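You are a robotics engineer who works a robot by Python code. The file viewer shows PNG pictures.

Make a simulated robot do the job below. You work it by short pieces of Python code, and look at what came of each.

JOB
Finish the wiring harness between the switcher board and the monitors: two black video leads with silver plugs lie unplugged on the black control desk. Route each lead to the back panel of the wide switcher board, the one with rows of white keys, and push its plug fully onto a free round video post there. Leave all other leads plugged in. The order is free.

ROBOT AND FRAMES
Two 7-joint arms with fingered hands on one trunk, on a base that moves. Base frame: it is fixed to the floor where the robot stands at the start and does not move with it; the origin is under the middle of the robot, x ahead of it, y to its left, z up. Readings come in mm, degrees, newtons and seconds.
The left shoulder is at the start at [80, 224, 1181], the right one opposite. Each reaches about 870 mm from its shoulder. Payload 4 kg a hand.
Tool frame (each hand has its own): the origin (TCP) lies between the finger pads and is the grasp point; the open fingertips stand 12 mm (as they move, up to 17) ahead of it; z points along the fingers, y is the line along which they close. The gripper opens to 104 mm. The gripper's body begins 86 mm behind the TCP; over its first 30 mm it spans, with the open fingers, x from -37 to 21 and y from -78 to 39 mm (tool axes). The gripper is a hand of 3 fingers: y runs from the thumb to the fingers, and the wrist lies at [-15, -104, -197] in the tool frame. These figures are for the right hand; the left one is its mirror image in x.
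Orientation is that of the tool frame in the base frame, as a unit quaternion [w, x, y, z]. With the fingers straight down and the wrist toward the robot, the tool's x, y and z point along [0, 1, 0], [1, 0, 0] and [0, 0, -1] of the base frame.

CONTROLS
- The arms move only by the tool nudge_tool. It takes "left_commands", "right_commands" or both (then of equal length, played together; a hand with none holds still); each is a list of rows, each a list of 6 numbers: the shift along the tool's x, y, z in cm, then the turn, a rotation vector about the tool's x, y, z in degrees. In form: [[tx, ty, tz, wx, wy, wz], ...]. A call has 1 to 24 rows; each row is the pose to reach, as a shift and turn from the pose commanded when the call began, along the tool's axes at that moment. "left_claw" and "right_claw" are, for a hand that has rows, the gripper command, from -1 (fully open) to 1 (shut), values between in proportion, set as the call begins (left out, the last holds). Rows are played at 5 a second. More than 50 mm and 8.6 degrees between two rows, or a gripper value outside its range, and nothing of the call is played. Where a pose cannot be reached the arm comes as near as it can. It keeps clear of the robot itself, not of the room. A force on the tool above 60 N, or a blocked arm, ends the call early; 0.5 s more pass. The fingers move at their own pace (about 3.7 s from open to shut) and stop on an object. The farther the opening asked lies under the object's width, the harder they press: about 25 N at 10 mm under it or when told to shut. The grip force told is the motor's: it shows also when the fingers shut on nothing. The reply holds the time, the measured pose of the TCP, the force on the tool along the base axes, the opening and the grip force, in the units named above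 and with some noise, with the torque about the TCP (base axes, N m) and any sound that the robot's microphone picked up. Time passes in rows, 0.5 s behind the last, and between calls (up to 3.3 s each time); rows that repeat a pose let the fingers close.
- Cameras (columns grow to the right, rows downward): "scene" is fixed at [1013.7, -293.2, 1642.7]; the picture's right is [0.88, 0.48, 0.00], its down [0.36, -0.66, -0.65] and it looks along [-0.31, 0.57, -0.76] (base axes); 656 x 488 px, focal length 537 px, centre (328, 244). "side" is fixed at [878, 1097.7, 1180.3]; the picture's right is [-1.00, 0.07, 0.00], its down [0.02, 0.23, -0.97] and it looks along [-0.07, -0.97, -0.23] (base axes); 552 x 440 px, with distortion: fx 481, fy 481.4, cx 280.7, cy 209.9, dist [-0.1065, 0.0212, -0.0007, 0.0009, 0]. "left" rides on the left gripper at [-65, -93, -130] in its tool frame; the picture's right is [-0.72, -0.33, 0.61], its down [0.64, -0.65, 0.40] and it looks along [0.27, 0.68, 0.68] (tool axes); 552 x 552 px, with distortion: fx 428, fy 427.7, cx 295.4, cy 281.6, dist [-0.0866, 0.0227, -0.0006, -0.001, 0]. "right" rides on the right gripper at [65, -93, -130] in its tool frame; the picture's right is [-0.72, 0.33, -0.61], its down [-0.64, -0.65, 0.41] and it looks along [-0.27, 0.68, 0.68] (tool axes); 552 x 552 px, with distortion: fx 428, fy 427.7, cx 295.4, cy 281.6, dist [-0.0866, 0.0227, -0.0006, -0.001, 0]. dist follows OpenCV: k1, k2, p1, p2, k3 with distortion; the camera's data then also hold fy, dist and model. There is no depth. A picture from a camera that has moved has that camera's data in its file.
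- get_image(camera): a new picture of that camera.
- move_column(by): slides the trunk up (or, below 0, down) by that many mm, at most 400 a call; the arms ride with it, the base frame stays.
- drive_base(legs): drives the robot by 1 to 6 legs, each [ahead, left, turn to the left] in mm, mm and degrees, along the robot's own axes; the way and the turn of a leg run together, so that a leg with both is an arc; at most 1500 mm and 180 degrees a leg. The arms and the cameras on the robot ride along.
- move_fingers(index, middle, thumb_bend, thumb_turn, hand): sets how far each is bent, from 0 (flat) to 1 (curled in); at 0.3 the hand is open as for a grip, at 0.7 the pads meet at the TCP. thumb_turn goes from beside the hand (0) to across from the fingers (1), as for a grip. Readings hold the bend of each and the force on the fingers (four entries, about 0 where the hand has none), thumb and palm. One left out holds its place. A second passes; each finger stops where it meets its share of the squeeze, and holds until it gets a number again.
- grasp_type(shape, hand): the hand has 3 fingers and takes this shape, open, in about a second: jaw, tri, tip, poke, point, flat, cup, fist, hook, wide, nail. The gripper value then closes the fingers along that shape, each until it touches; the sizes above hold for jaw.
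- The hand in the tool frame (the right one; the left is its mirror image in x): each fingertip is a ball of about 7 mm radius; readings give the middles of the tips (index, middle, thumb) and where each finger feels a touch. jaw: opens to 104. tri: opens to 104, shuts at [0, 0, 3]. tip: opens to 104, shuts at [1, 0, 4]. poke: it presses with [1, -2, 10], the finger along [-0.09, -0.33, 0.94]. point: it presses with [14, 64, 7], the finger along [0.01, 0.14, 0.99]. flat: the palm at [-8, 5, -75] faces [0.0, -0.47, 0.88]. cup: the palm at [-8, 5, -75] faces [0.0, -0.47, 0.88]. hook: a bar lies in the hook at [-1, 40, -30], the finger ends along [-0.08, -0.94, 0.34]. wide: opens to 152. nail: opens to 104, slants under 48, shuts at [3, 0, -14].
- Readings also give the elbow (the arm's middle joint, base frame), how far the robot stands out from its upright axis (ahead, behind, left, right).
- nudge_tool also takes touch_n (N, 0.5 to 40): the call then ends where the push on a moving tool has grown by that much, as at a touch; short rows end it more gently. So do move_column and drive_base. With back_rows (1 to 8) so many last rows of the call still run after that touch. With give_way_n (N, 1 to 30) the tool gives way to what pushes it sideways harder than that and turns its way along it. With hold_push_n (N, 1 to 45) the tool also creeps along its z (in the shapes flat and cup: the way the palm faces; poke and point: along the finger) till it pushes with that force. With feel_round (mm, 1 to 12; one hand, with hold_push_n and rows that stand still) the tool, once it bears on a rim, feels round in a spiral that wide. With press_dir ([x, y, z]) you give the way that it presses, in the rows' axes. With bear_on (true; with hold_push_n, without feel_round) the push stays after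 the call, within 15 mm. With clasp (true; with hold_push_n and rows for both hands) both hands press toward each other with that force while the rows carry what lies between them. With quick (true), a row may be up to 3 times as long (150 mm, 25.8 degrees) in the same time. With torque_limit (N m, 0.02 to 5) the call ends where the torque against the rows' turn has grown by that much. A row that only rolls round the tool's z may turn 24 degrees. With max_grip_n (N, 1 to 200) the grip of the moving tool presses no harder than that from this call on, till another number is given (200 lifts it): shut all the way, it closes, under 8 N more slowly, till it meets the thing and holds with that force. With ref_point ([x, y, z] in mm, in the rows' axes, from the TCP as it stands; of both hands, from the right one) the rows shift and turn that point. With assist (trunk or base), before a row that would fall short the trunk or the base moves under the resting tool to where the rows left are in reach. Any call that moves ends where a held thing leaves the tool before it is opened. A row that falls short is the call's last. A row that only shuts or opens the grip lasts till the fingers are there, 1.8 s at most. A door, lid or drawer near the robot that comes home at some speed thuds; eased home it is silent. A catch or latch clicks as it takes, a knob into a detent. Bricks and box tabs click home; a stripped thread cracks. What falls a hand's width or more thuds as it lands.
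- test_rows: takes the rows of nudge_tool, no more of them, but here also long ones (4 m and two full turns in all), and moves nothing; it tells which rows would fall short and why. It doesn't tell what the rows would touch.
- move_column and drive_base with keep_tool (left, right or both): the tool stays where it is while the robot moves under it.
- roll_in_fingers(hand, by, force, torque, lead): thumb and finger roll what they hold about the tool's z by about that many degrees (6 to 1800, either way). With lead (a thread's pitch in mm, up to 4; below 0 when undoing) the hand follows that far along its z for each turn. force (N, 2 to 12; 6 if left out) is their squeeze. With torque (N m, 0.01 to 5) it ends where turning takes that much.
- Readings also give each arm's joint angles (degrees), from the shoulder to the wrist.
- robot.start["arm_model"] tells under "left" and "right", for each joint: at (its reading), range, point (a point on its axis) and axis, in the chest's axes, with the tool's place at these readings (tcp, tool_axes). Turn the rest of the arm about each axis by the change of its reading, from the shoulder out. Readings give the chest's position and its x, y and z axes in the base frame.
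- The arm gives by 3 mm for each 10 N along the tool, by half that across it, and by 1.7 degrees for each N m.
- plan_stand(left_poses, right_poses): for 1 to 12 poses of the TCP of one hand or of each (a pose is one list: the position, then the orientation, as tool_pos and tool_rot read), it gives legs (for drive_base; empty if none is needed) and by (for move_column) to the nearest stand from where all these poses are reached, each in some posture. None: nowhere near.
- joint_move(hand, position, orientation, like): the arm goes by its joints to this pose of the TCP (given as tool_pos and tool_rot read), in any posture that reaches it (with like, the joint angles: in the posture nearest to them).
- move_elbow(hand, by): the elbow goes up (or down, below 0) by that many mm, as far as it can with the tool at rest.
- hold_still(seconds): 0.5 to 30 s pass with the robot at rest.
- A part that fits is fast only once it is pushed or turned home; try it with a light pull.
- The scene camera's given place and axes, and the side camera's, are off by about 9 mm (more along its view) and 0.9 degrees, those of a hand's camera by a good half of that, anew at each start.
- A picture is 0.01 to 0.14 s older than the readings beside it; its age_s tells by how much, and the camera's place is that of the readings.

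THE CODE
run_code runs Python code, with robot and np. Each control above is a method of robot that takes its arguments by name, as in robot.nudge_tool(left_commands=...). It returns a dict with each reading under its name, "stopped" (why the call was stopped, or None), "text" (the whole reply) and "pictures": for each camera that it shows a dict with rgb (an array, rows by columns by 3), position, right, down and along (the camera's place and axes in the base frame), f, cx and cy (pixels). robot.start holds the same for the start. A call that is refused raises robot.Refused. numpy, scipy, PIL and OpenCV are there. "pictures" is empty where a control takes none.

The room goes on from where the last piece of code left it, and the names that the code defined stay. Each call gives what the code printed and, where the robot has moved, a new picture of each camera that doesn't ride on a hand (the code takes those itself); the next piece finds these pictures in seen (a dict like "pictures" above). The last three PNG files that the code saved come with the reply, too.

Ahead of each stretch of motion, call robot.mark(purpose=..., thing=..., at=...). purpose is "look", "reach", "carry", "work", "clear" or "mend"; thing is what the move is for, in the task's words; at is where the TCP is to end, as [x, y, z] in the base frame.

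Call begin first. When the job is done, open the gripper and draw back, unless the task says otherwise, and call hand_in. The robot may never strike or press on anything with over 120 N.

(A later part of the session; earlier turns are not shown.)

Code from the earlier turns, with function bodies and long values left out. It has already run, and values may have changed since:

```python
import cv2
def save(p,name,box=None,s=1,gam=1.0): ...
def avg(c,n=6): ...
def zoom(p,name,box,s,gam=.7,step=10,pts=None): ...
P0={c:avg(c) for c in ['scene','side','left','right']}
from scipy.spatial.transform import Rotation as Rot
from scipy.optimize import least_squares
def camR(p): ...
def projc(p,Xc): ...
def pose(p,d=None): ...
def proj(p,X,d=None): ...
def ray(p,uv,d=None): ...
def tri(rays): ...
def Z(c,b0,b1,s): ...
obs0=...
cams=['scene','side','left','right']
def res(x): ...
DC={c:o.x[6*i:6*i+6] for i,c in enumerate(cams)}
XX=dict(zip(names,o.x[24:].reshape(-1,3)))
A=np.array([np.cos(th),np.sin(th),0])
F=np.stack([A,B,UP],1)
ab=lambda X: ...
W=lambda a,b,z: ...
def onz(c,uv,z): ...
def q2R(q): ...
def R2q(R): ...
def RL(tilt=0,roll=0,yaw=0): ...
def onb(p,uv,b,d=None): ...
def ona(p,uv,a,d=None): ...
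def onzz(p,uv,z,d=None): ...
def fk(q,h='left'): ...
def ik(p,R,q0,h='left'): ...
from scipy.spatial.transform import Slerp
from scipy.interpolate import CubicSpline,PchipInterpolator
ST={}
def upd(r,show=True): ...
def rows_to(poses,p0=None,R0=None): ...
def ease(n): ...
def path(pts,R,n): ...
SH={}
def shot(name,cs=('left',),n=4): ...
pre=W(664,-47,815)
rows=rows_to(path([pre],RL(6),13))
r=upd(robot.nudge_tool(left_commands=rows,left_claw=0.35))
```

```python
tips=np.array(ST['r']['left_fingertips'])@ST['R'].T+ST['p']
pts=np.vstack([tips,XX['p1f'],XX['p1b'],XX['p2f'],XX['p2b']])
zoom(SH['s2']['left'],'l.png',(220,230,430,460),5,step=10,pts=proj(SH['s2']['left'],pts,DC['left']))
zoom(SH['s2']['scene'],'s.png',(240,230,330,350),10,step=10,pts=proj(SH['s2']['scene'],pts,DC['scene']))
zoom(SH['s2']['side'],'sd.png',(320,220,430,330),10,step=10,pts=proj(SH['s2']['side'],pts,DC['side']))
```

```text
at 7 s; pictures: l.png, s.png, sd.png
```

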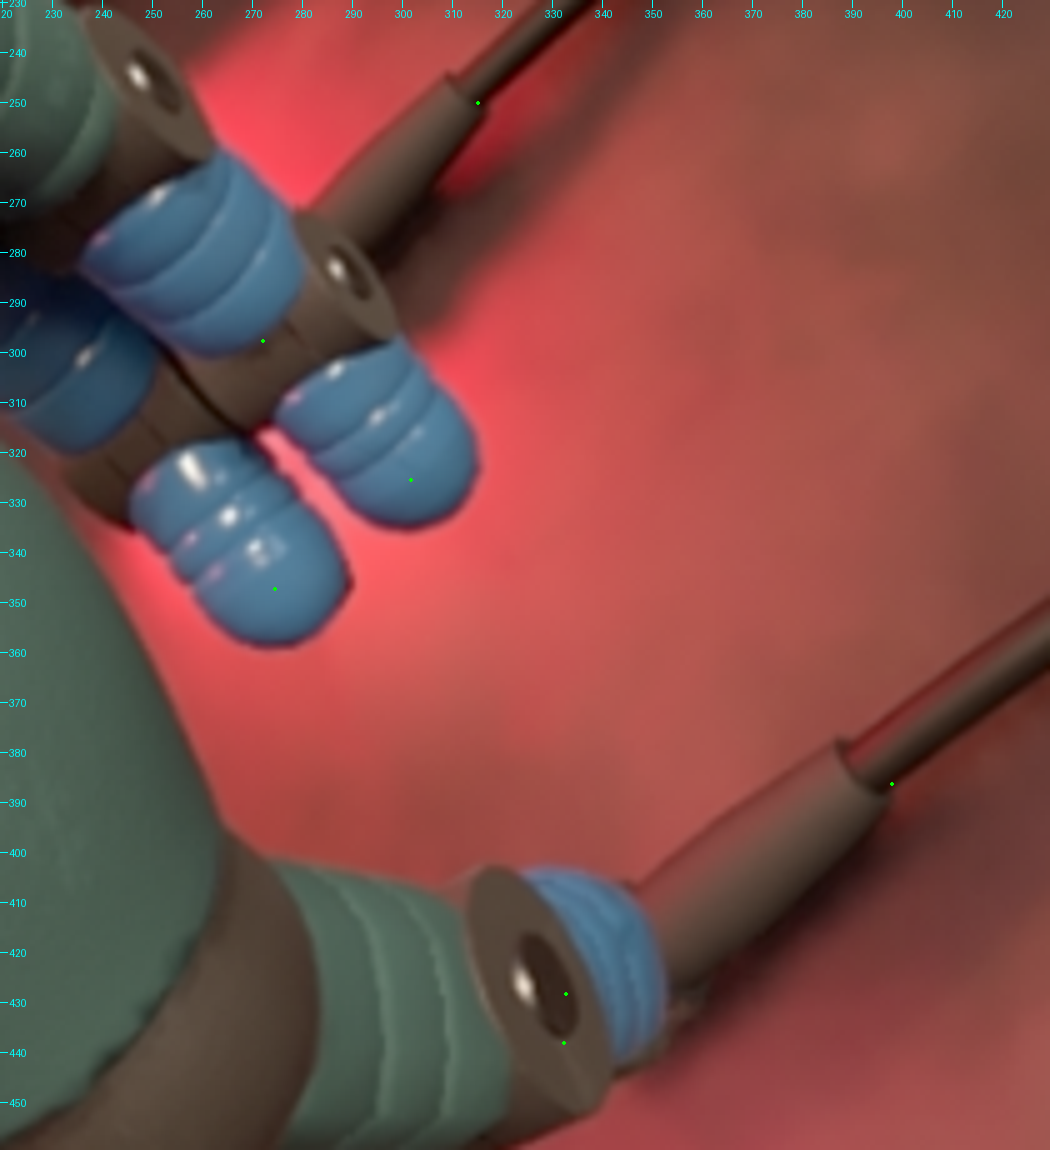

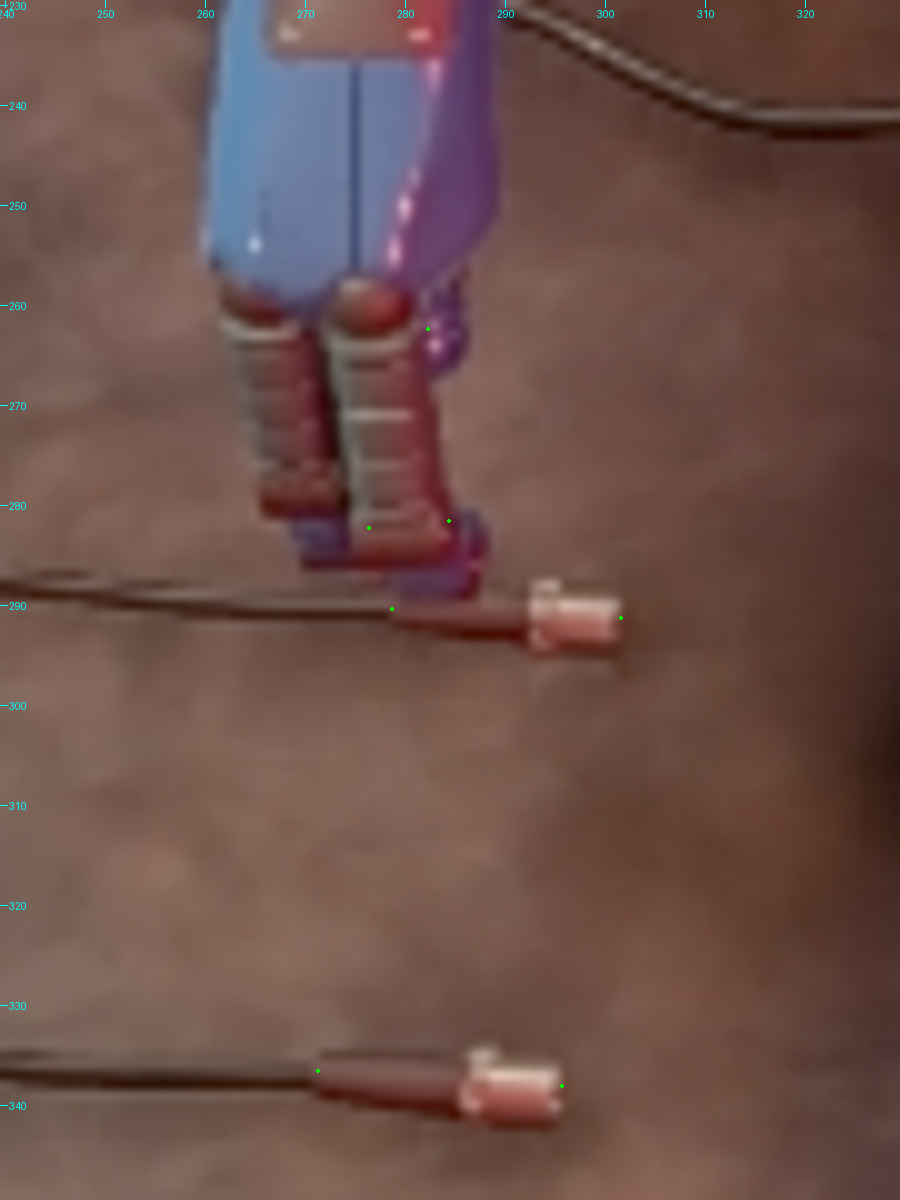

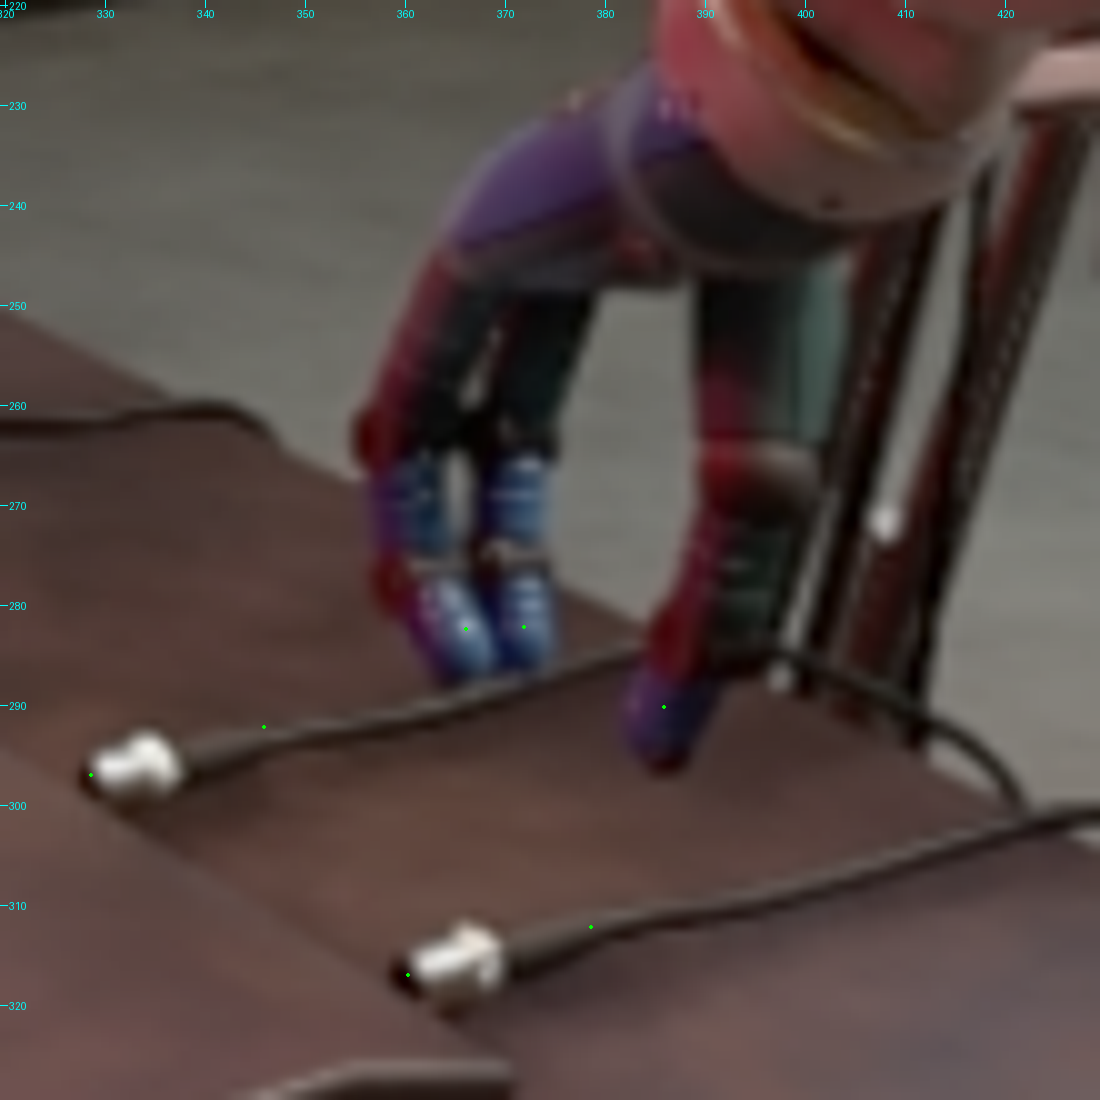

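```python
SH['s0']=P0
def ZZ(sh,c,b0,b1,s): return lambda x,y,w=.5:(sh,c,np.array((b0+x/s-.5,b1+y/s-.5)),w)
OB={n:[('s0',c,np.array(uv),.6) for c,uv in v] for n,v in obs0.items()}
def add(f,**kw):
    for n,xy in kw.items(): OB.setdefault(n,[]).append(f(*xy))
add(ZZ('s2','left',70,410,8),up8=(617,394),up7=(646,644),up6=(685,1008),lo2=(905,581),lo1=(945,808),st1=(425,836),st2=(434,915))
add(ZZ('s1','left',340,150,6),lo6=(829,178),lo5=(779,265),lo4=(715,373),lo3=(668,456),lo2=(604,568),lo1=(552,657),up8=(594,424),up7=(537,524),up6=(452,665),st1=(422,524),st2=(403,551))
add(ZZ('s0','right',0,70,5),st1=(135,176),st2=(113,161))
add(ZZ('s2','right',0,60,6),lo6=(425,472),lo5=(317,423),lo4=(181,362),lo3=(76,314),up8=(47,186),xlr1=(750,544),xlr2=(893,611),p2f=(199,972,1),p2b=(111,1205))
add(ZZ('s2','left',220,230,5),p1b=(863,768),p2b=(467,94))
add(ZZ('s1','left',0,0,2),BF=(738,278),BB=(824,287),GF=(831,122),GB=(928,116),TL=(611,769),TR=(1066,13),xlr1=(985,261),xlr2=(1010,217),p1f=(1058,627,1))
add(ZZ('s1','right',0,0,1.5),BF=(149,40),BB=(126,86),GF=(285,121),GB=(275,168))
FIX=[]
for f,l in [(ZZ('s2','left',220,230,5),[(0,408,462,2.5),(1,273,572,2.5)]),(ZZ('s2','side',320,220,10),[(0,521,632,1),(1,462,637,1),(2,665,722,1)]),(ZZ('s2','scene',240,230,10),[(2,428,335,1)])]:
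    for i,x,y,w in l: FIX.append((tips[i],f(x,y,w)))
def bundle(verbose=True):
    global DC,XX,DS
    names=[n for n in OB if len(OB[n])>1]
    shots=sorted({(o[0],o[1]) for v in OB.values() for o in v if o[1] in('left','right')})
    X0=np.array([tri([ray(SH[s][c],uv,DC[c]) for s,c,uv,w in OB[n]]) for n in names]);ns=len(shots)
    def unp(x):
        d={c:x[6*i:6*i+6] for i,c in enumerate(cams)};e={k:x[24+6*i:30+6*i] for i,k in enumerate(shots)};return d,e,x[24+6*ns:].reshape(-1,3)
    grp={}
    for i,n in enumerate(names):
        for s,c,uv,w in OB[n]: grp.setdefault((s,c),[]).append((i,uv,w))
    grp={k:(np.array([t[0] for t in v]),np.array([t[1] for t in v]),np.array([t[2] for t in v])[:,None]) for k,v in grp.items()}
    def res(x):
        d,e,X=unp(x);r=[]
        for (s,c),(ii,uv,w) in grp.items(): r.append(((proj(SH[s][c],X[ii],d[c]+e.get((s,c),0))-uv)/w).ravel())
        for Xn,(s,c,uv,w) in FIX: r.append((proj(SH[s][c],Xn,d[c])[0]-uv)/w)
        for c in cams:
            s=(5,.5) if c in('scene','side') else (3,.3)
            r+=[d[c][:3]/s[0],d[c][3:]/s[1]]
        for k in shots: r+=[e[k][:3]/(1.5 if k[0]=='s0' else .4),e[k][3:]/.08]
        return np.concatenate(r)
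    o=least_squares(res,np.r_[np.concatenate([DC[c] for c in cams]),np.zeros(6*ns),X0.ravel()],loss='soft_l1')
    DC,DS,X=unp(o.x);XX=dict(zip(names,X));print(DC,o.cost);print(DS)
    if verbose:
        for n in names: print(n,ab(XX[n]),[np.round(np.linalg.norm(proj(SH[s][c],XX[n],DC[c]+DS.get((s,c),0))[0]-uv),1).tolist() for s,c,uv,w in OB[n]])
bundle()
```

```text
{'scene': array([ 0.03, -1.81,  3.22,  0.41,  0.17, -0.16]), 'side': array([ 0.01, -0.57,  0.11, -0.17,  0.03,  0.04]), 'left': array([-0.84, -0.04, -0.44,  0.28,  0.06, -0.66]), 'right': array([-0.96,  0.79, -0.42,  0.18,  0.17, -0.3 ])} 31.846072454113262
{('s0', 'left'): array([-0.39,  0.46,  0.01, -0.03, -0.01,  0.05]), ('s0', 'right'): array([-0.31,  0.3 , -0.27,  0.  , -0.01, -0.01]), ('s1', 'left'): array([-0.05, -0.23, -0.02,  0.09, -0.01, -0.05]), ('s1', 'right'): array([ 0.1 ,  0.11,  0.15, -0.06,  0.07, -0.01]), ('s2', 'left'): array([ 0.2 ,  0.07,  0.03, -0.01,  0.04, -0.02]), ('s2', 'right'): array([-0.09, -0.12, -0.14,  0.07, -0.04,  0.  ])}
BF [ 911.53 -142.83  843.52] [0.3, 0.3, 0.2, 0.1, 0.2, 0.3]
BB [ 850.66 -142.7   845.02] [0.1, 0.4, 0.1, 1.0, 0.3, 0.4]
GF [ 912.97 -252.43  843.52] [0.2, 0.3, 0.2, 0.6, 1.0, 1.1]
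GB [ 850.46 -252.73  844.8 ] [0.2, 0.2, 0.2, 0.4, 0.1, 0.1]
TL [812.4  113.4  836.92] [1.6, 0.5, 0.5, 0.6]
TR [ 813.42 -327.55  836.41] [0.1, 0.7, 0.1, 0.2, 0.3]
p1f [702.69 -46.83 756.81] [0.1, 0.2, 0.4, 0.8]
p1b [655.99 -47.68 756.96] [0.4, 0.2, 0.1]
p2f [ 702.93 -156.66  757.31] [0.5, 0.3, 0.1, 0.1, 1.1]
p2b [ 656.73 -157.38  757.01] [0.5, 0.5, 0.2, 0.2]
br1 [ 694.14 -260.23  784.37] [0.3, 0.2, 0.3]
br2 [ 787.85 -270.75  787.27] [1.2, 0.6, 0.2]
br3 [ 782.94 -333.    785.63] [0.2, 0.2]
br4 [ 687.25 -321.91  787.43] [0.1, 0.1]
redkey [947.65 -77.07 851.46] [1.6, 0.6, 0.4, 0.2]
xlr1 [ 820.3  -215.45  779.2 ] [0.2, 0.1, 0.2, 0.1]
xlr2 [ 819.7  -244.18  780.14] [0.6, 0.4, 0.3, 0.3]
lo6 [ 811.74 -159.89  768.49] [0.2, 0.6, 0.2, 0.1]
lo5 [ 811.75 -141.06  768.53] [0.1, 0.1, 0.1, 0.1]
lo4 [ 811.92 -118.15  768.24] [0.2, 0.4, 0.2, 0.1]
lo3 [ 812.1  -100.9   767.94] [0.3, 0.2, 0.1, 0.0]
lo2 [811.46 -77.82 768.6 ] [0.2, 0.5, 0.2, 0.5]
lo1 [811.44 -59.2  768.43] [0.3, 0.3, 0.1, 0.2]
up8 [811.87 -92.38 792.95] [0.1, 0.5, 0.0, 0.3, 0.4]
up7 [812.16 -72.17 792.51] [0.3, 0.4, 0.4, 0.8]
up6 [811.29 -44.63 793.15] [0.5, 0.4, 0.2, 0.4]
st1 [821.68 -61.55 806.13] [0.1, 0.0, 0.2]
st2 [822.67 -56.22 805.42] [0.2, 0.0, 0.5]
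at 7 s; pictures: none, as the robot has not moved
```

```python
g1=W(667.3,-47.5,760.0)
robot.mark(purpose='reach',thing='silver plug of the first video lead',at=[float(x) for x in g1])
ps=path([W(667.3,-47.5,766)],RL(3),10)+[(W(667.3,-47.5,z),RL(3)) for z in np.arange(765,759.4,-0.8)]
r=upd(robot.nudge_tool(left_commands=rows_to(ps),left_claw=0.52,touch_n=2.0))
print(r['text'][:400])
shot('s3',('left','scene','side'))
def tipsW(): return np.array(ST['r']['left_fingertips'])@ST['R'].T+ST['p']
pts=np.vstack([tipsW(),XX['p1f'],XX['p1b'],XX['p2f'],XX['p2b'],XX['up6'],XX['lo6'],XX['up7'],XX['lo1']])
zoom(SH['s3']['left'],'l.png',(0,130,450,552),2.6,step=20,pts=proj(SH['s3']['left'],pts,DC['left']))
zoom(SH['s3']['side'],'sd.png',(320,250,430,340),10,step=10,pts=proj(SH['s3']['side'],pts,DC['side']))
print(ab(tipsW()))
```

```text
t 11.4 stop stopped in row 18 (left hand): the force on the tool changed by as much as was asked; the commanded pose now lies on the row's line, as far along as the tool got abz [666.91 -48.44 762.8 ] rot [-0.19 -3.01  0.12] F [0.42 0.69 0.3 ] T [-0.02 -0.01  0.02] open 24.1 grip 0.1 ff [0.0, 0.1, 0.0, 0.0, 0.0, 0.0] tips [[-5.1, 19.8, 3.6], [10.7, 19.9, 3.6], [0.3, -20.6, 2.9]]
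time_s: 11.4
left_tool_pos: [626.5, 233.7, 762.8]
left_tool_rot: [-0.004, 0.976, 0.214, 0.026]
left_force: [0.1, 0.8, 0.3]
left_ft_torque: [-0.01, -0.02, 0.02]
left_opening: 24.1
left_grip_force: 0.1
left_shape: jaw
left_bend: [0.6, 0.6, 0.61, 1.0]
left_finger forces: [0.0, 0.1, 0.0, 0.0, 0.0, 0.0]
left_fingertips: [[-5.1, 19.8, 3.6], [10.7, 19.9, 3.6], [0.3, -20.6, 2.9]]
left_joint angles: [22.2,
[[662.05 -68.26 759.  ]
 [677.83 -68.33 759.83]
 [667.32 -27.85 759.85]]
at 11 s; pictures: scene, side, l.png, sd.png
```

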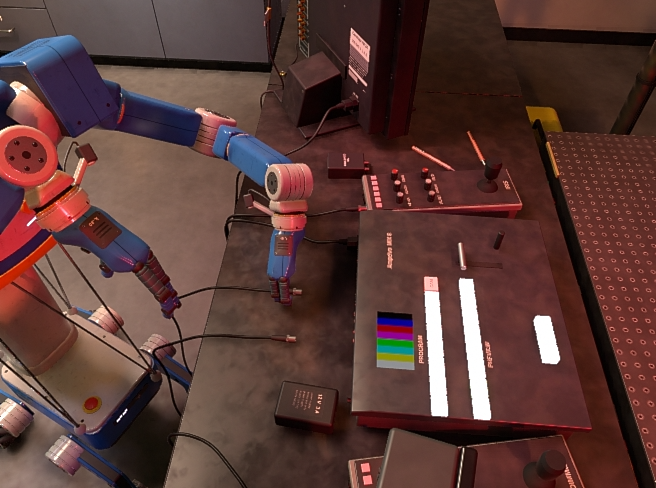

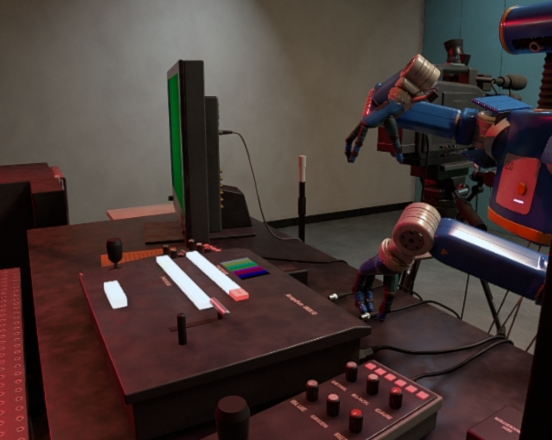

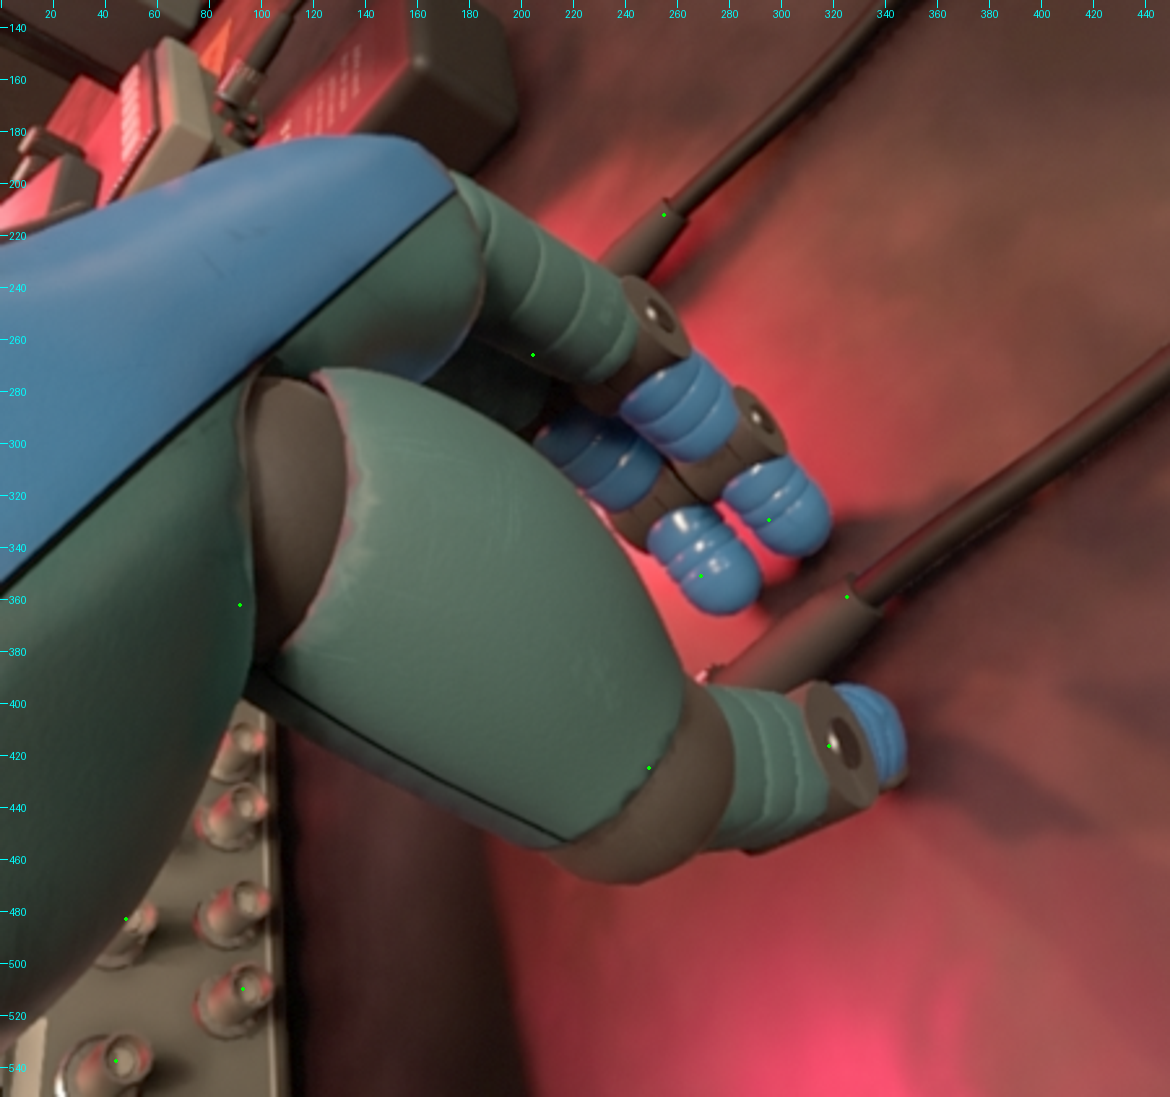

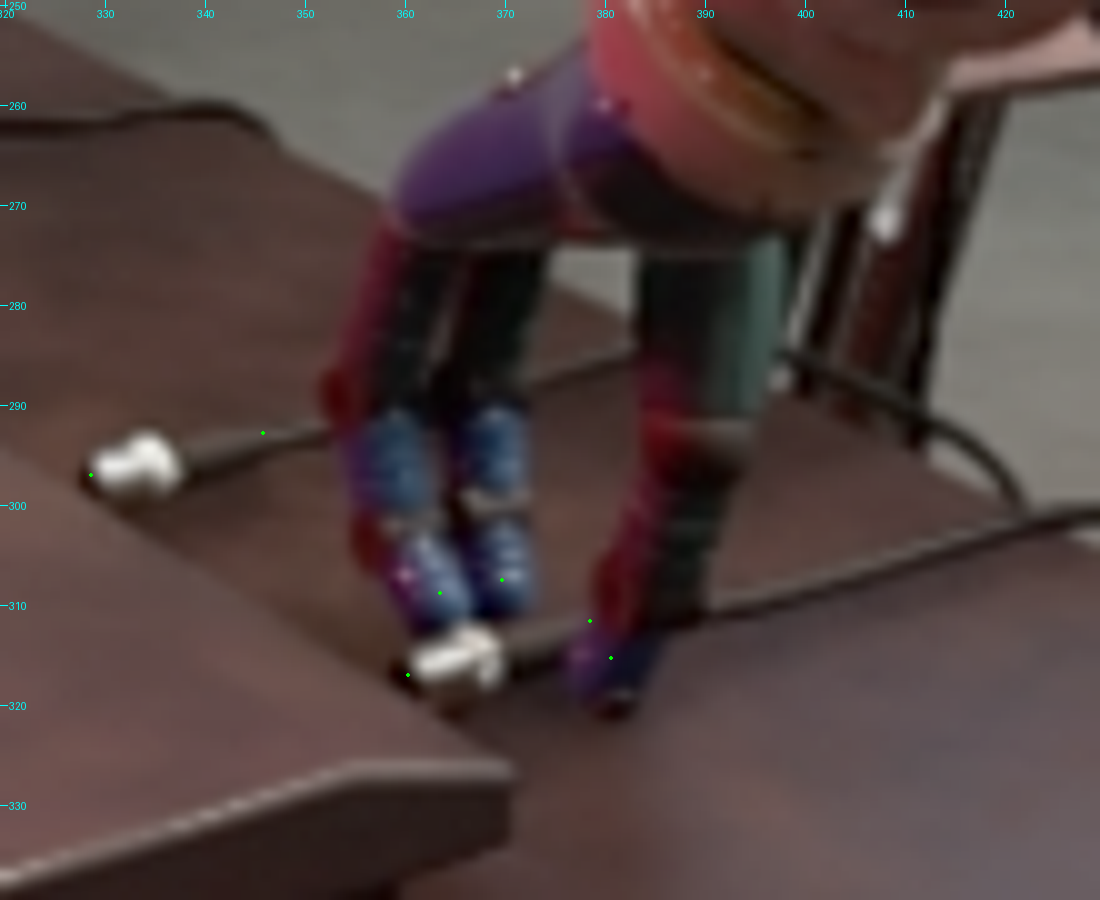

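```python
CT=np.array([-65,-93,-130.])
for nm in ['s0','s1','s2','s3']:
    s=SH[nm];rr=s.get('r',robot.start);Rt=q2R(rr['left_tool_rot']);pt=np.array(rr['left_tool_pos'])
    print(nm,Rt.T@(s['left']['position']-pt),np.round(Rt.T@camR(s['left']),4).T.tolist())
for i in range(4):
    q=robot.get_image(camera='left');p=q['pictures']['left'];print(p['position'],p['along'].tolist(),p['age_s'],q['text'],q['taken'])
print(DC)
print(r['text'])
```

```text
s0 [ -64.58  -93.08 -128.58] [[-0.7204, -0.3261, 0.6121], [0.6396, -0.6536, 0.4046], [0.2681, 0.683, 0.6795]]
s1 [ -64.37  -94.74 -129.58] [[-0.7178, -0.327, 0.6146], [0.6426, -0.6509, 0.4042], [0.2679, 0.6851, 0.6774]]
s2 [ -64.94  -92.01 -130.44] [[-0.7196, -0.326, 0.6131], [0.6403, -0.6531, 0.4043], [0.2686, 0.6835, 0.6787]]
s3 [ -67.51  -93.76 -129.24] [[-0.7189, -0.3268, 0.6135], [0.6417, -0.6514, 0.4049], [0.2673, 0.6848, 0.678]]
[519.7 288.2 888. ] [0.5622, -0.4974, -0.6607] 0.036 taken 
[519.7 288.2 888. ] [0.5622, -0.4974, -0.6607] 0.036 taken 
[519.7 288.2 888. ] [0.5622, -0.4974, -0.6607] 0.036 taken 
[519.7 288.2 888. ] [0.5622, -0.4974, -0.6607] 0.036 taken 
{'scene': array([ 0.03, -1.81,  3.22,  0.41,  0.17, -0.16]), 'side': array([ 0.01, -0.57,  0.11, -0.17,  0.03,  0.04]), 'left': array([-0.84, -0.04, -0.44,  0.28,  0.06, -0.66]), 'right': array([-0.96,  0.79, -0.42,  0.18,  0.17, -0.3 ])}
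time_s: 11.4
left_tool_pos: [626.5, 233.7, 762.8]
left_tool_rot: [-0.004, 0.976, 0.214, 0.026]
left_force: [0.1, 0.8, 0.3]
left_ft_torque: [-0.01, -0.02, 0.02]
left_opening: 24.1
left_grip_force: 0.1
left_shape: jaw
left_bend: [0.6, 0.6, 0.61, 1.0]
left_finger forces: [0.0, 0.1, 0.0, 0.0, 0.0, 0.0]
left_fingertips: [[-5.1, 19.8, 3.6], [10.7, 19.9, 3.6], [0.3, -20.6, 2.9]]
left_joint angles: [22.2, 49.3, -15.1, 103.2, 75.9, -75.4, -38.3]
left_elbow: [295.8, 454.3, 886.3]
right_tool_pos: [566.8, -26.4, 1035.5]
right_tool_rot: [0.001, 0.707, 0.707, -0.002]
right_force: [-0.3, 0.2, -0.3]
right_ft_torque: [0.02, -0.01, -0.02]
right_opening: 103.8
right_grip_force: 0.0
right_shape: jaw
right_bend: [0.3, 0.3, 0.3, 0.97]
right_finger forces: [0.0, 0.0, 0.1, 0.0, 0.0, 0.0]
right_fingertips: [[5.7, 58.0, 3.7], [-10.3, 58.7, 4.3], [0.2, -59.3, 2.7]]
right_joint angles: [89.9, 47.9, -52.6, 121.9, -108.7, 105.0, -93.6]
right_elbow: [464.0, -352.1, 1148.2]
left joints allow a turn about the tool's z of: [150.0, -140.0]
trunk travel left (down, up): [-484.0, 456.0]
robot x, y, heading: [90.9, 4.4, -0.1]
stands out: [579.0, 345.0, 534.0, 418.0]
chest position: [91.0, 1.7, 1067.1]
chest axes: [[1.0, -0.0018, -0.0024], [0.0018, 1.0, -0.0009], [0.0024, 0.0009, 1.0]]
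stopped in row 18 (left hand): the force on the tool changed by as much as was asked; the commanded pose now lies on the row's line, as far along as the tool got
at 11 s; pictures: none, as the robot has not moved
```

```python
print(r['pictures'].keys())
pl=r['pictures'].get('left')
if pl is not None:
    print(pl['position'],pl['age_s'],ST['R'].T@(pl['position']-ST['p']), np.round(ST['R'].T@camR(pl),4).T.tolist())
    pr=r['pictures']['right'];Rr=q2R(r['right_tool_rot']);print(Rr.T@(pr['position']-np.array(r['right_tool_pos'])))
    zoom(pl,'l.png',(0,130,450,552),2.6,step=20,pts=proj(pl,pts,DC['left']))
    a=cv2.cvtColor(pl['rgb'].astype(np.uint8),cv2.COLOR_RGB2GRAY).astype(np.float32);b=cv2.cvtColor(SH['s3']['left']['rgb'].astype(np.uint8),cv2.COLOR_RGB2GRAY).astype(np.float32)
    for sl in [np.s_[440:552,50:130],np.s_[60:180,20:200],np.s_[240:370,200:320]]: print(cv2.phaseCorrelate(a[sl].copy(),b[sl].copy()))
q=robot.get_image(camera='right')['pictures']['right'];print(q['position'],SH['s2']['right']['position'],SH['s1']['right']['position'])
a=robot.get_image(camera='left')['pictures']['left']['rgb'].astype(float);b=robot.get_image(camera='left')['pictures']['left']['rgb'].astype(float);print(np.abs(a-b).mean())
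```

```text
dict_keys([])
[ 474.4   38.  1164. ] [ 474.4   38.  1164. ] [ 472.4   39.3 1166.8]
5.7886451550794655
at 11 s; pictures: none, as the robot has not moved
```

```python
shot('s3b',('left','scene','side'),6)
print(SH['s3']['left']['position'],SH['s3b']['left']['position'])
g=lambda p:cv2.cvtColor(p['rgb'].astype(np.float32),cv2.COLOR_RGB2GRAY)
a=g(SH['s3']['left']);b=g(SH['s3b']['left'])
for sl in [np.s_[440:552,50:130],np.s_[60:180,20:200],np.s_[240:370,200:320]]: print(cv2.phaseCorrelate(a[sl].copy(),b[sl].copy()))
t=robot.test_rows(left_commands=[[0,0,0,0,0,0]]);print(t['text'],tipsW())
zoom(SH['s3b']['left'],'l.png',(0,380,160,552),7,step=10,pts=proj(SH['s3b']['left'],np.array([XX[k] for k in ['up6','up7','lo1','lo2','lo3','lo4']]),DC['left']))
zoom(SH['s3b']['left'],'l2.png',(200,190,400,420),5,step=10,pts=proj(SH['s3b']['left'],pts,DC['left']))
zoom(SH['s3b']['scene'],'s.png',(240,230,330,350),10,step=10,pts=proj(SH['s2']['scene'],pts,DC['scene']))
```

```text
[519.7 288.2 888. ] [519.7 288.2 888. ]
((-0.020261811269314478, 0.011495304388553507), 1.0031741218765577)
((0.009987764945805111, 0.011834293442483101), 0.9986494092146555)
((0.0018246669393207071, 0.5034417967906677), 0.9968247072196301)
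every row is in reach
left fingertips at the last pose, as now bent (base frame): [[630.0, 213.0, 758.0], [645.0, 220.0, 759.0], [618.0, 251.0, 759.0]] [[630.33 213.65 759.  ]
 [644.71 220.16 759.83]
 [618.3  252.59 759.85]]
at 11 s; pictures: scene, side, l.png, l2.png, s.png
```

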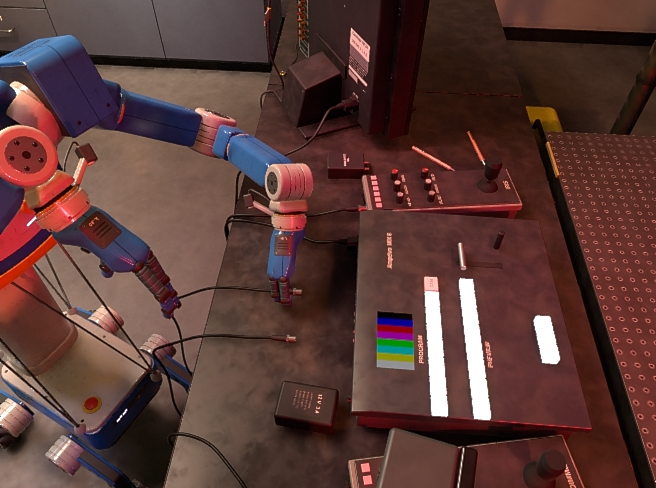

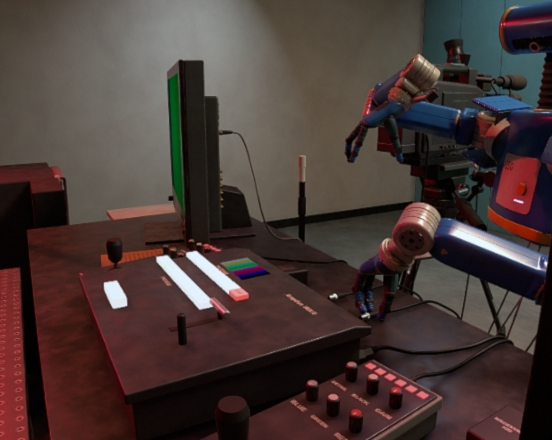

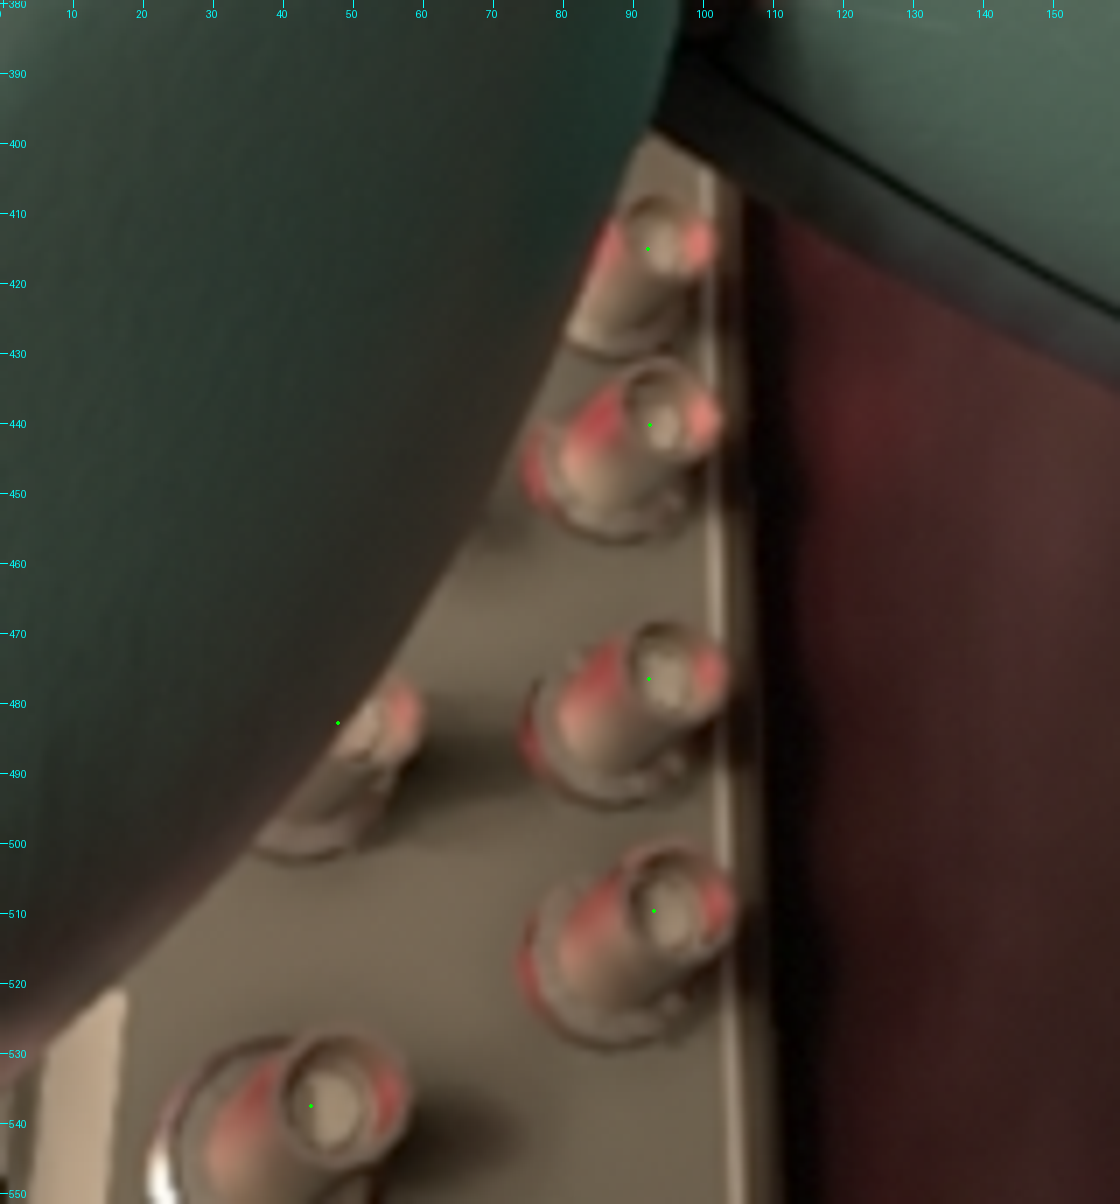

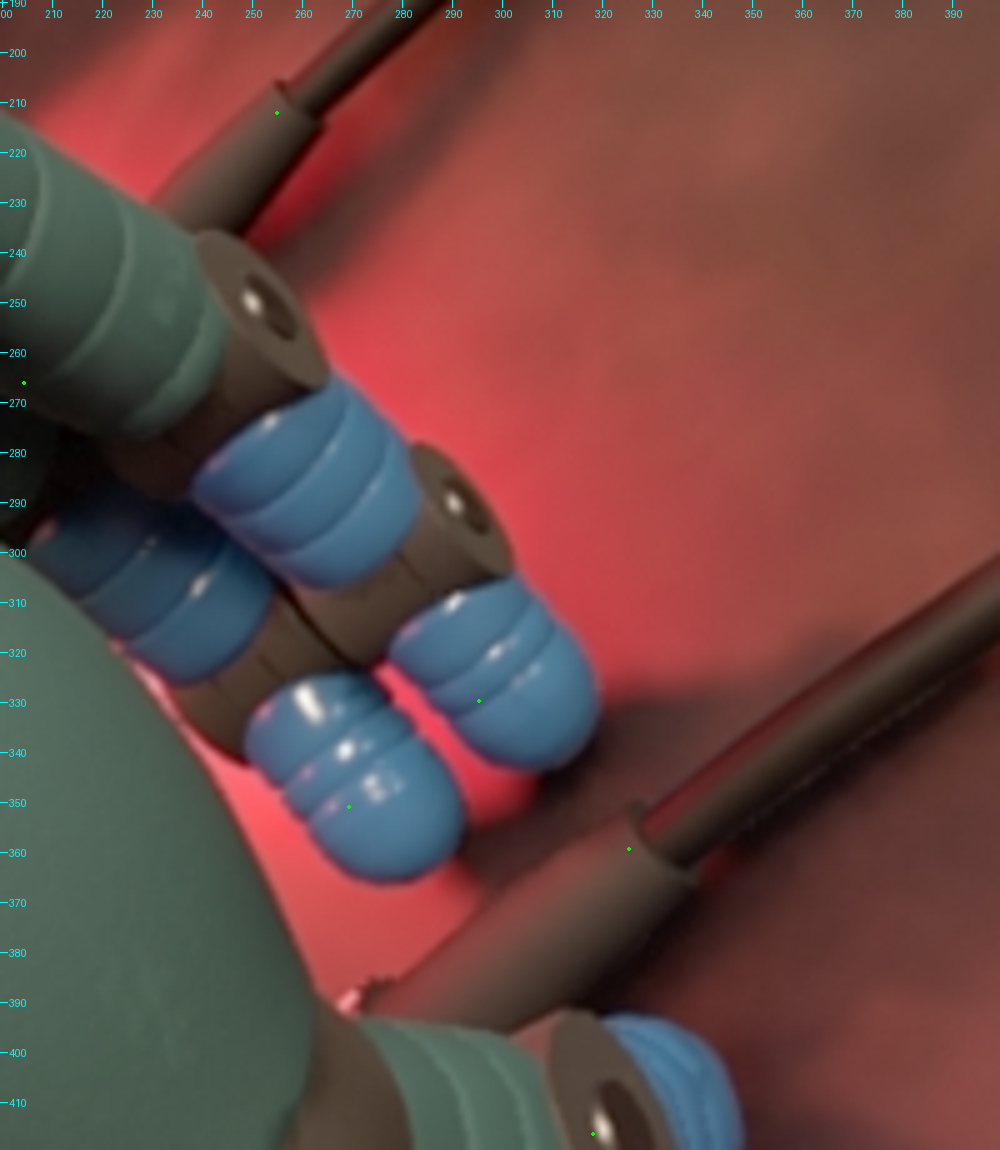

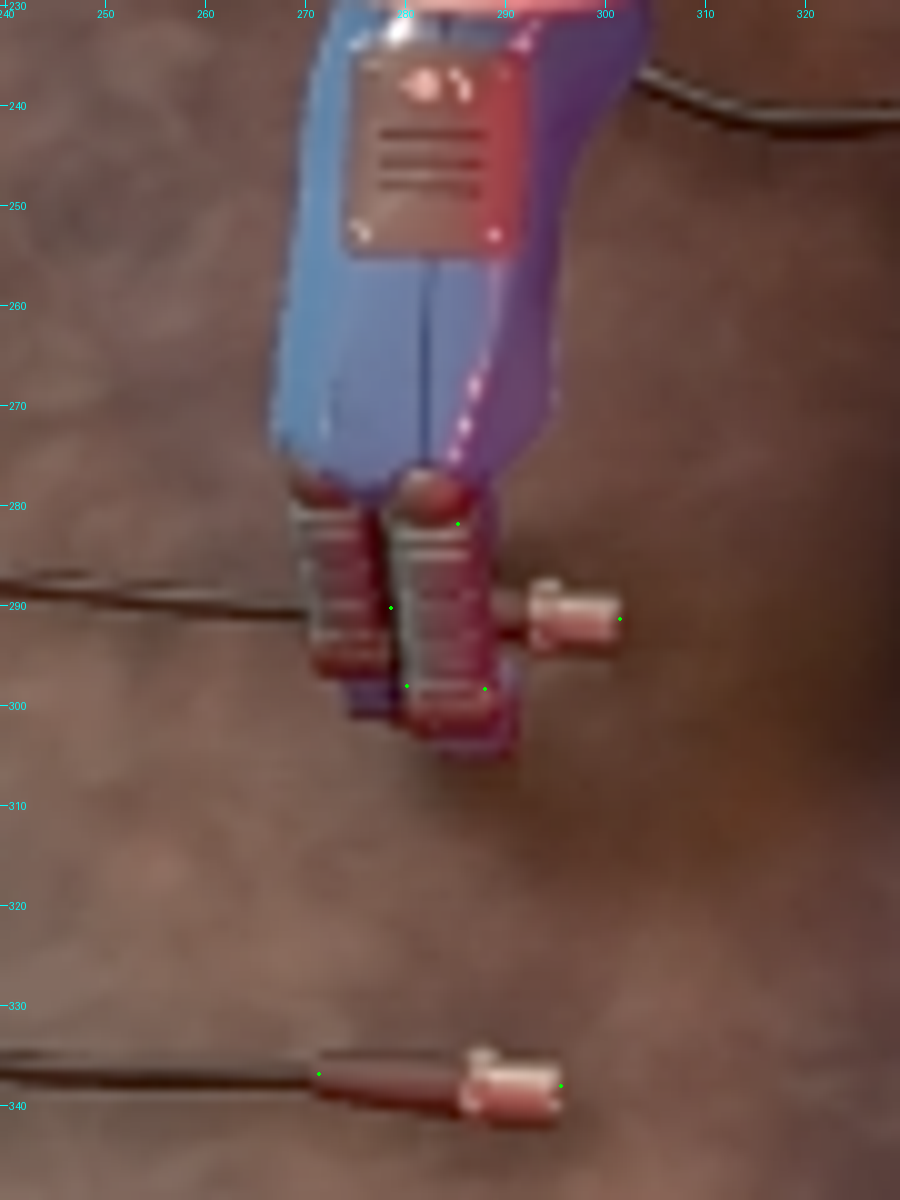

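```python
RC={'left':np.array([[-0.7192,-0.3265,0.6133],[0.641,-0.6522,0.4045],[0.268,0.6841,0.6784]]).T}
RC['right']=np.array([[-0.7192,0.3265,-0.6133],[-0.641,-0.6522,0.4045],[-0.268,0.6841,0.6784]]).T
CTT={'left':np.array([-65,-93,-130.]),'right':np.array([65,-93,-130.])}
def fixcam(s):
    rr=s.get('r',robot.start)
    for c in('left','right'):
        if c in s:
            Rt=q2R(rr[c+'_tool_rot']);p=s[c];p['position']=np.array(rr[c+'_tool_pos'])+Rt@CTT[c];p['right'],p['down'],p['along']=(Rt@RC[c]).T
for s in SH.values(): fixcam(s)
_shot=shot
def shot(name,cs=('left',),n=6):
    s=_shot(name,cs,n);fixcam(s);return s
add(ZZ('s3b','left',0,380,7),up6=(342,1097),lo1=(677,901),lo2=(674,671),lo3=(670,409),lo4=(666,238))
add(ZZ('s3b','left',200,190,5),p1b=(665,842),p2b=(300,104))
f=ZZ('s3b','left',200,190,5);tp=tipsW()
FIX+=[(tp[0],f(527,700,2.5)),(tp[1],f(387,808,2.5))]
bundle()
```

```text
{'scene': array([ 0.25, -1.21,  2.59,  0.44,  0.19, -0.05]), 'side': array([-1.6 , -1.43,  0.01, -0.2 ,  0.1 ,  0.06]), 'left': array([-2.16, -0.72, -0.53,  0.21,  0.19, -0.51]), 'right': array([-0.71,  0.96, -0.21,  0.13,  0.16, -0.18])} 30.136335664556643
{('s0', 'left'): array([ 0.06,  0.47,  0.85, -0.06, -0.01,  0.  ]), ('s0', 'right'): array([ 0.28,  0.54,  0.35, -0.01,  0.01, -0.  ]), ('s1', 'left'): array([-0.03, -0.07, -0.14,  0.07,  0.01, -0.  ]), ('s1', 'right'): array([-0.  , -0.07,  0.01,  0.03,  0.  ,  0.  ]), ('s2', 'left'): array([ 0.01, -0.09,  0.14,  0.03,  0.  ,  0.  ]), ('s2', 'right'): array([-0.03,  0.05, -0.04, -0.01, -0.01, -0.01]), ('s3b', 'left'): array([ 0.11,  0.17, -0.07, -0.03,  0.02, -0.02])}
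BF [ 911.86 -143.58  843.67] [0.5, 0.2, 0.2, 0.1, 0.2, 0.2]
BB [ 851.1  -143.49  845.17] [0.2, 0.2, 0.1, 0.9, 0.2, 0.3]
GF [ 913.16 -253.17  843.56] [0.2, 0.3, 0.2, 0.5, 1.0, 0.9]
GB [ 850.71 -253.41  844.97] [0.2, 0.1, 0.2, 0.4, 0.1, 0.3]
TL [813.24 112.74 837.43] [1.2, 0.5, 0.8, 0.8]
TR [ 813.54 -328.1   836.54] [0.3, 0.7, 0.2, 0.2, 0.4]
p1f [703.2  -47.15 757.17] [0.0, 0.2, 0.3, 0.4]
p1b [656.49 -47.81 757.24] [0.4, 0.2, 0.1, 0.0]
p2f [ 703.16 -156.81  757.58] [0.7, 0.3, 0.1, 0.2, 1.0]
p2b [ 656.85 -157.38  757.43] [0.7, 0.5, 0.3, 0.3, 0.1]
br1 [ 694.27 -260.43  784.51] [0.3, 0.2, 0.3]
br2 [ 787.74 -271.18  787.51] [1.3, 0.5, 0.2]
br3 [ 782.91 -333.43  785.67] [0.2, 0.2]
br4 [ 687.23 -322.14  787.5 ] [0.1, 0.1]
redkey [948.12 -77.91 851.85] [1.6, 0.7, 0.5, 0.1]
xlr1 [ 820.07 -215.61  780.1 ] [0.2, 0.0, 0.1, 0.1]
xlr2 [ 819.52 -244.35  780.97] [0.4, 0.6, 0.2, 0.2]
lo6 [ 811.45 -160.03  769.63] [0.2, 0.7, 0.2, 0.1]
lo5 [ 811.47 -141.23  769.7 ] [0.2, 0.2, 0.1, 0.1]
lo4 [ 811.61 -118.28  769.65] [0.1, 0.5, 0.1, 0.2, 0.1]
lo3 [ 811.39 -101.15  769.67] [0.4, 0.2, 0.2, 0.0, 0.2]
lo2 [811.47 -78.09 769.65] [0.2, 0.6, 0.3, 0.3, 0.1]
lo1 [811.12 -59.44 769.93] [0.4, 0.4, 0.1, 0.2, 0.2]
up8 [811.67 -92.63 794.09] [0.2, 0.4, 0.1, 0.3, 0.3]
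up7 [812.25 -72.58 793.51] [0.2, 0.3, 0.4, 0.9]
up6 [811.45 -45.12 794.12] [0.6, 0.3, 0.2, 0.3, 0.1]
st1 [821.65 -61.98 807.23] [0.1, 0.0, 0.2]
st2 [822.64 -56.65 806.53] [0.2, 0.1, 0.6]
at 11 s; pictures: none, as the robot has not moved
```

```python
robot.mark(purpose='reach',thing='silver plug of the first video lead',at=[float(x) for x in W(667.5,-47.5,762.3)])
r=upd(robot.nudge_tool(left_commands=rows_to([(W(667.5,-47.5,762.3),ST['R'])]*4),left_claw=1.0))
print(r['text'][:700])
shot('s4',('left','scene','side'))
def look(nm,extra=[]):
    s=SH[nm];pts=np.vstack([tipsW()]+list(extra))
    c=proj(s['left'],ST['p'],DC['left'])[0]
    zoom(s['left'],'l.png',(130,270,430,552),3.6,step=20,pts=proj(s['left'],pts,DC['left']))
    for cam,f in(('scene','s.png'),('side','sd.png')):
        if cam in s:
            c=proj(s[cam],ST['p']+15*A,DC[cam])[0].round().astype(int);box=(c[0]-45,c[1]-40,c[0]+45,c[1]+25);print(cam,box)
            zoom(s[cam],f,box,10,step=10,pts=proj(s[cam],pts,DC[cam]))
look('s4',[XX['p1f'],XX['p1b']])
```

```text
t 12.6 stop None abz [666.11 -47.3  762.5 ] rot [-0.19 -3.01  0.12] F [-0.27  0.12  1.6 ] T [-0.01 -0.   -0.01] open 3.8 grip 24.8 ff [7.4, 5.1, 0.0, 0.1, 12.6, 0.1] tips [[-6.2, 7.1, 4.5], [11.4, 8.7, 3.7], [-0.4, -12.3, 3.5]]
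time_s: 12.6
left_tool_pos: [625.3, 234.4, 762.5]
left_tool_rot: [-0.004, 0.976, 0.214, 0.026]
left_force: [-0.3, 0.0, 1.6]
left_mean force: [-0.03, -0.27, 1.54]
left_ft_torque: [-0.01, -0.01, -0.01]
left_opening: 3.8
left_grip_force: 24.8
left_shape: jaw
left_bend: [0.7, 0.69, 0.68, 1.0]
left_finger forces: [7.4, 5.1, 0.0, 0.1, 12.6, 0.1]
left_fingertips: [[-6.2, 7.1, 4.5], [11.4, 8.7, 3.7], [-0.4, -12.3, 3.5]]
left_touch: [[-6.5, 2.9, 6.0], [10.5, 3.8, 5.1], [0.5, -7.1, 4.0]]
left_joint angles: [22.1, 49.4, -15.0, 103.0, 76.1, -75.4, -38.6]
left_elbow: [295.8, 454.3, 886.3]
right_tool_pos: [566.8, -26.5, 1035.5]
right_tool_rot: [0.001, 0.707, 0.707, -0.002]
right_force: [-0.4, 0.0, -0.4]
r
scene (np.int64(246), np.int64(249), np.int64(336), np.int64(314))
side (np.int64(324), np.int64(272), np.int64(414), np.int64(337))
at 13 s; pictures: scene, side, l.png, s.png, sd.png
```

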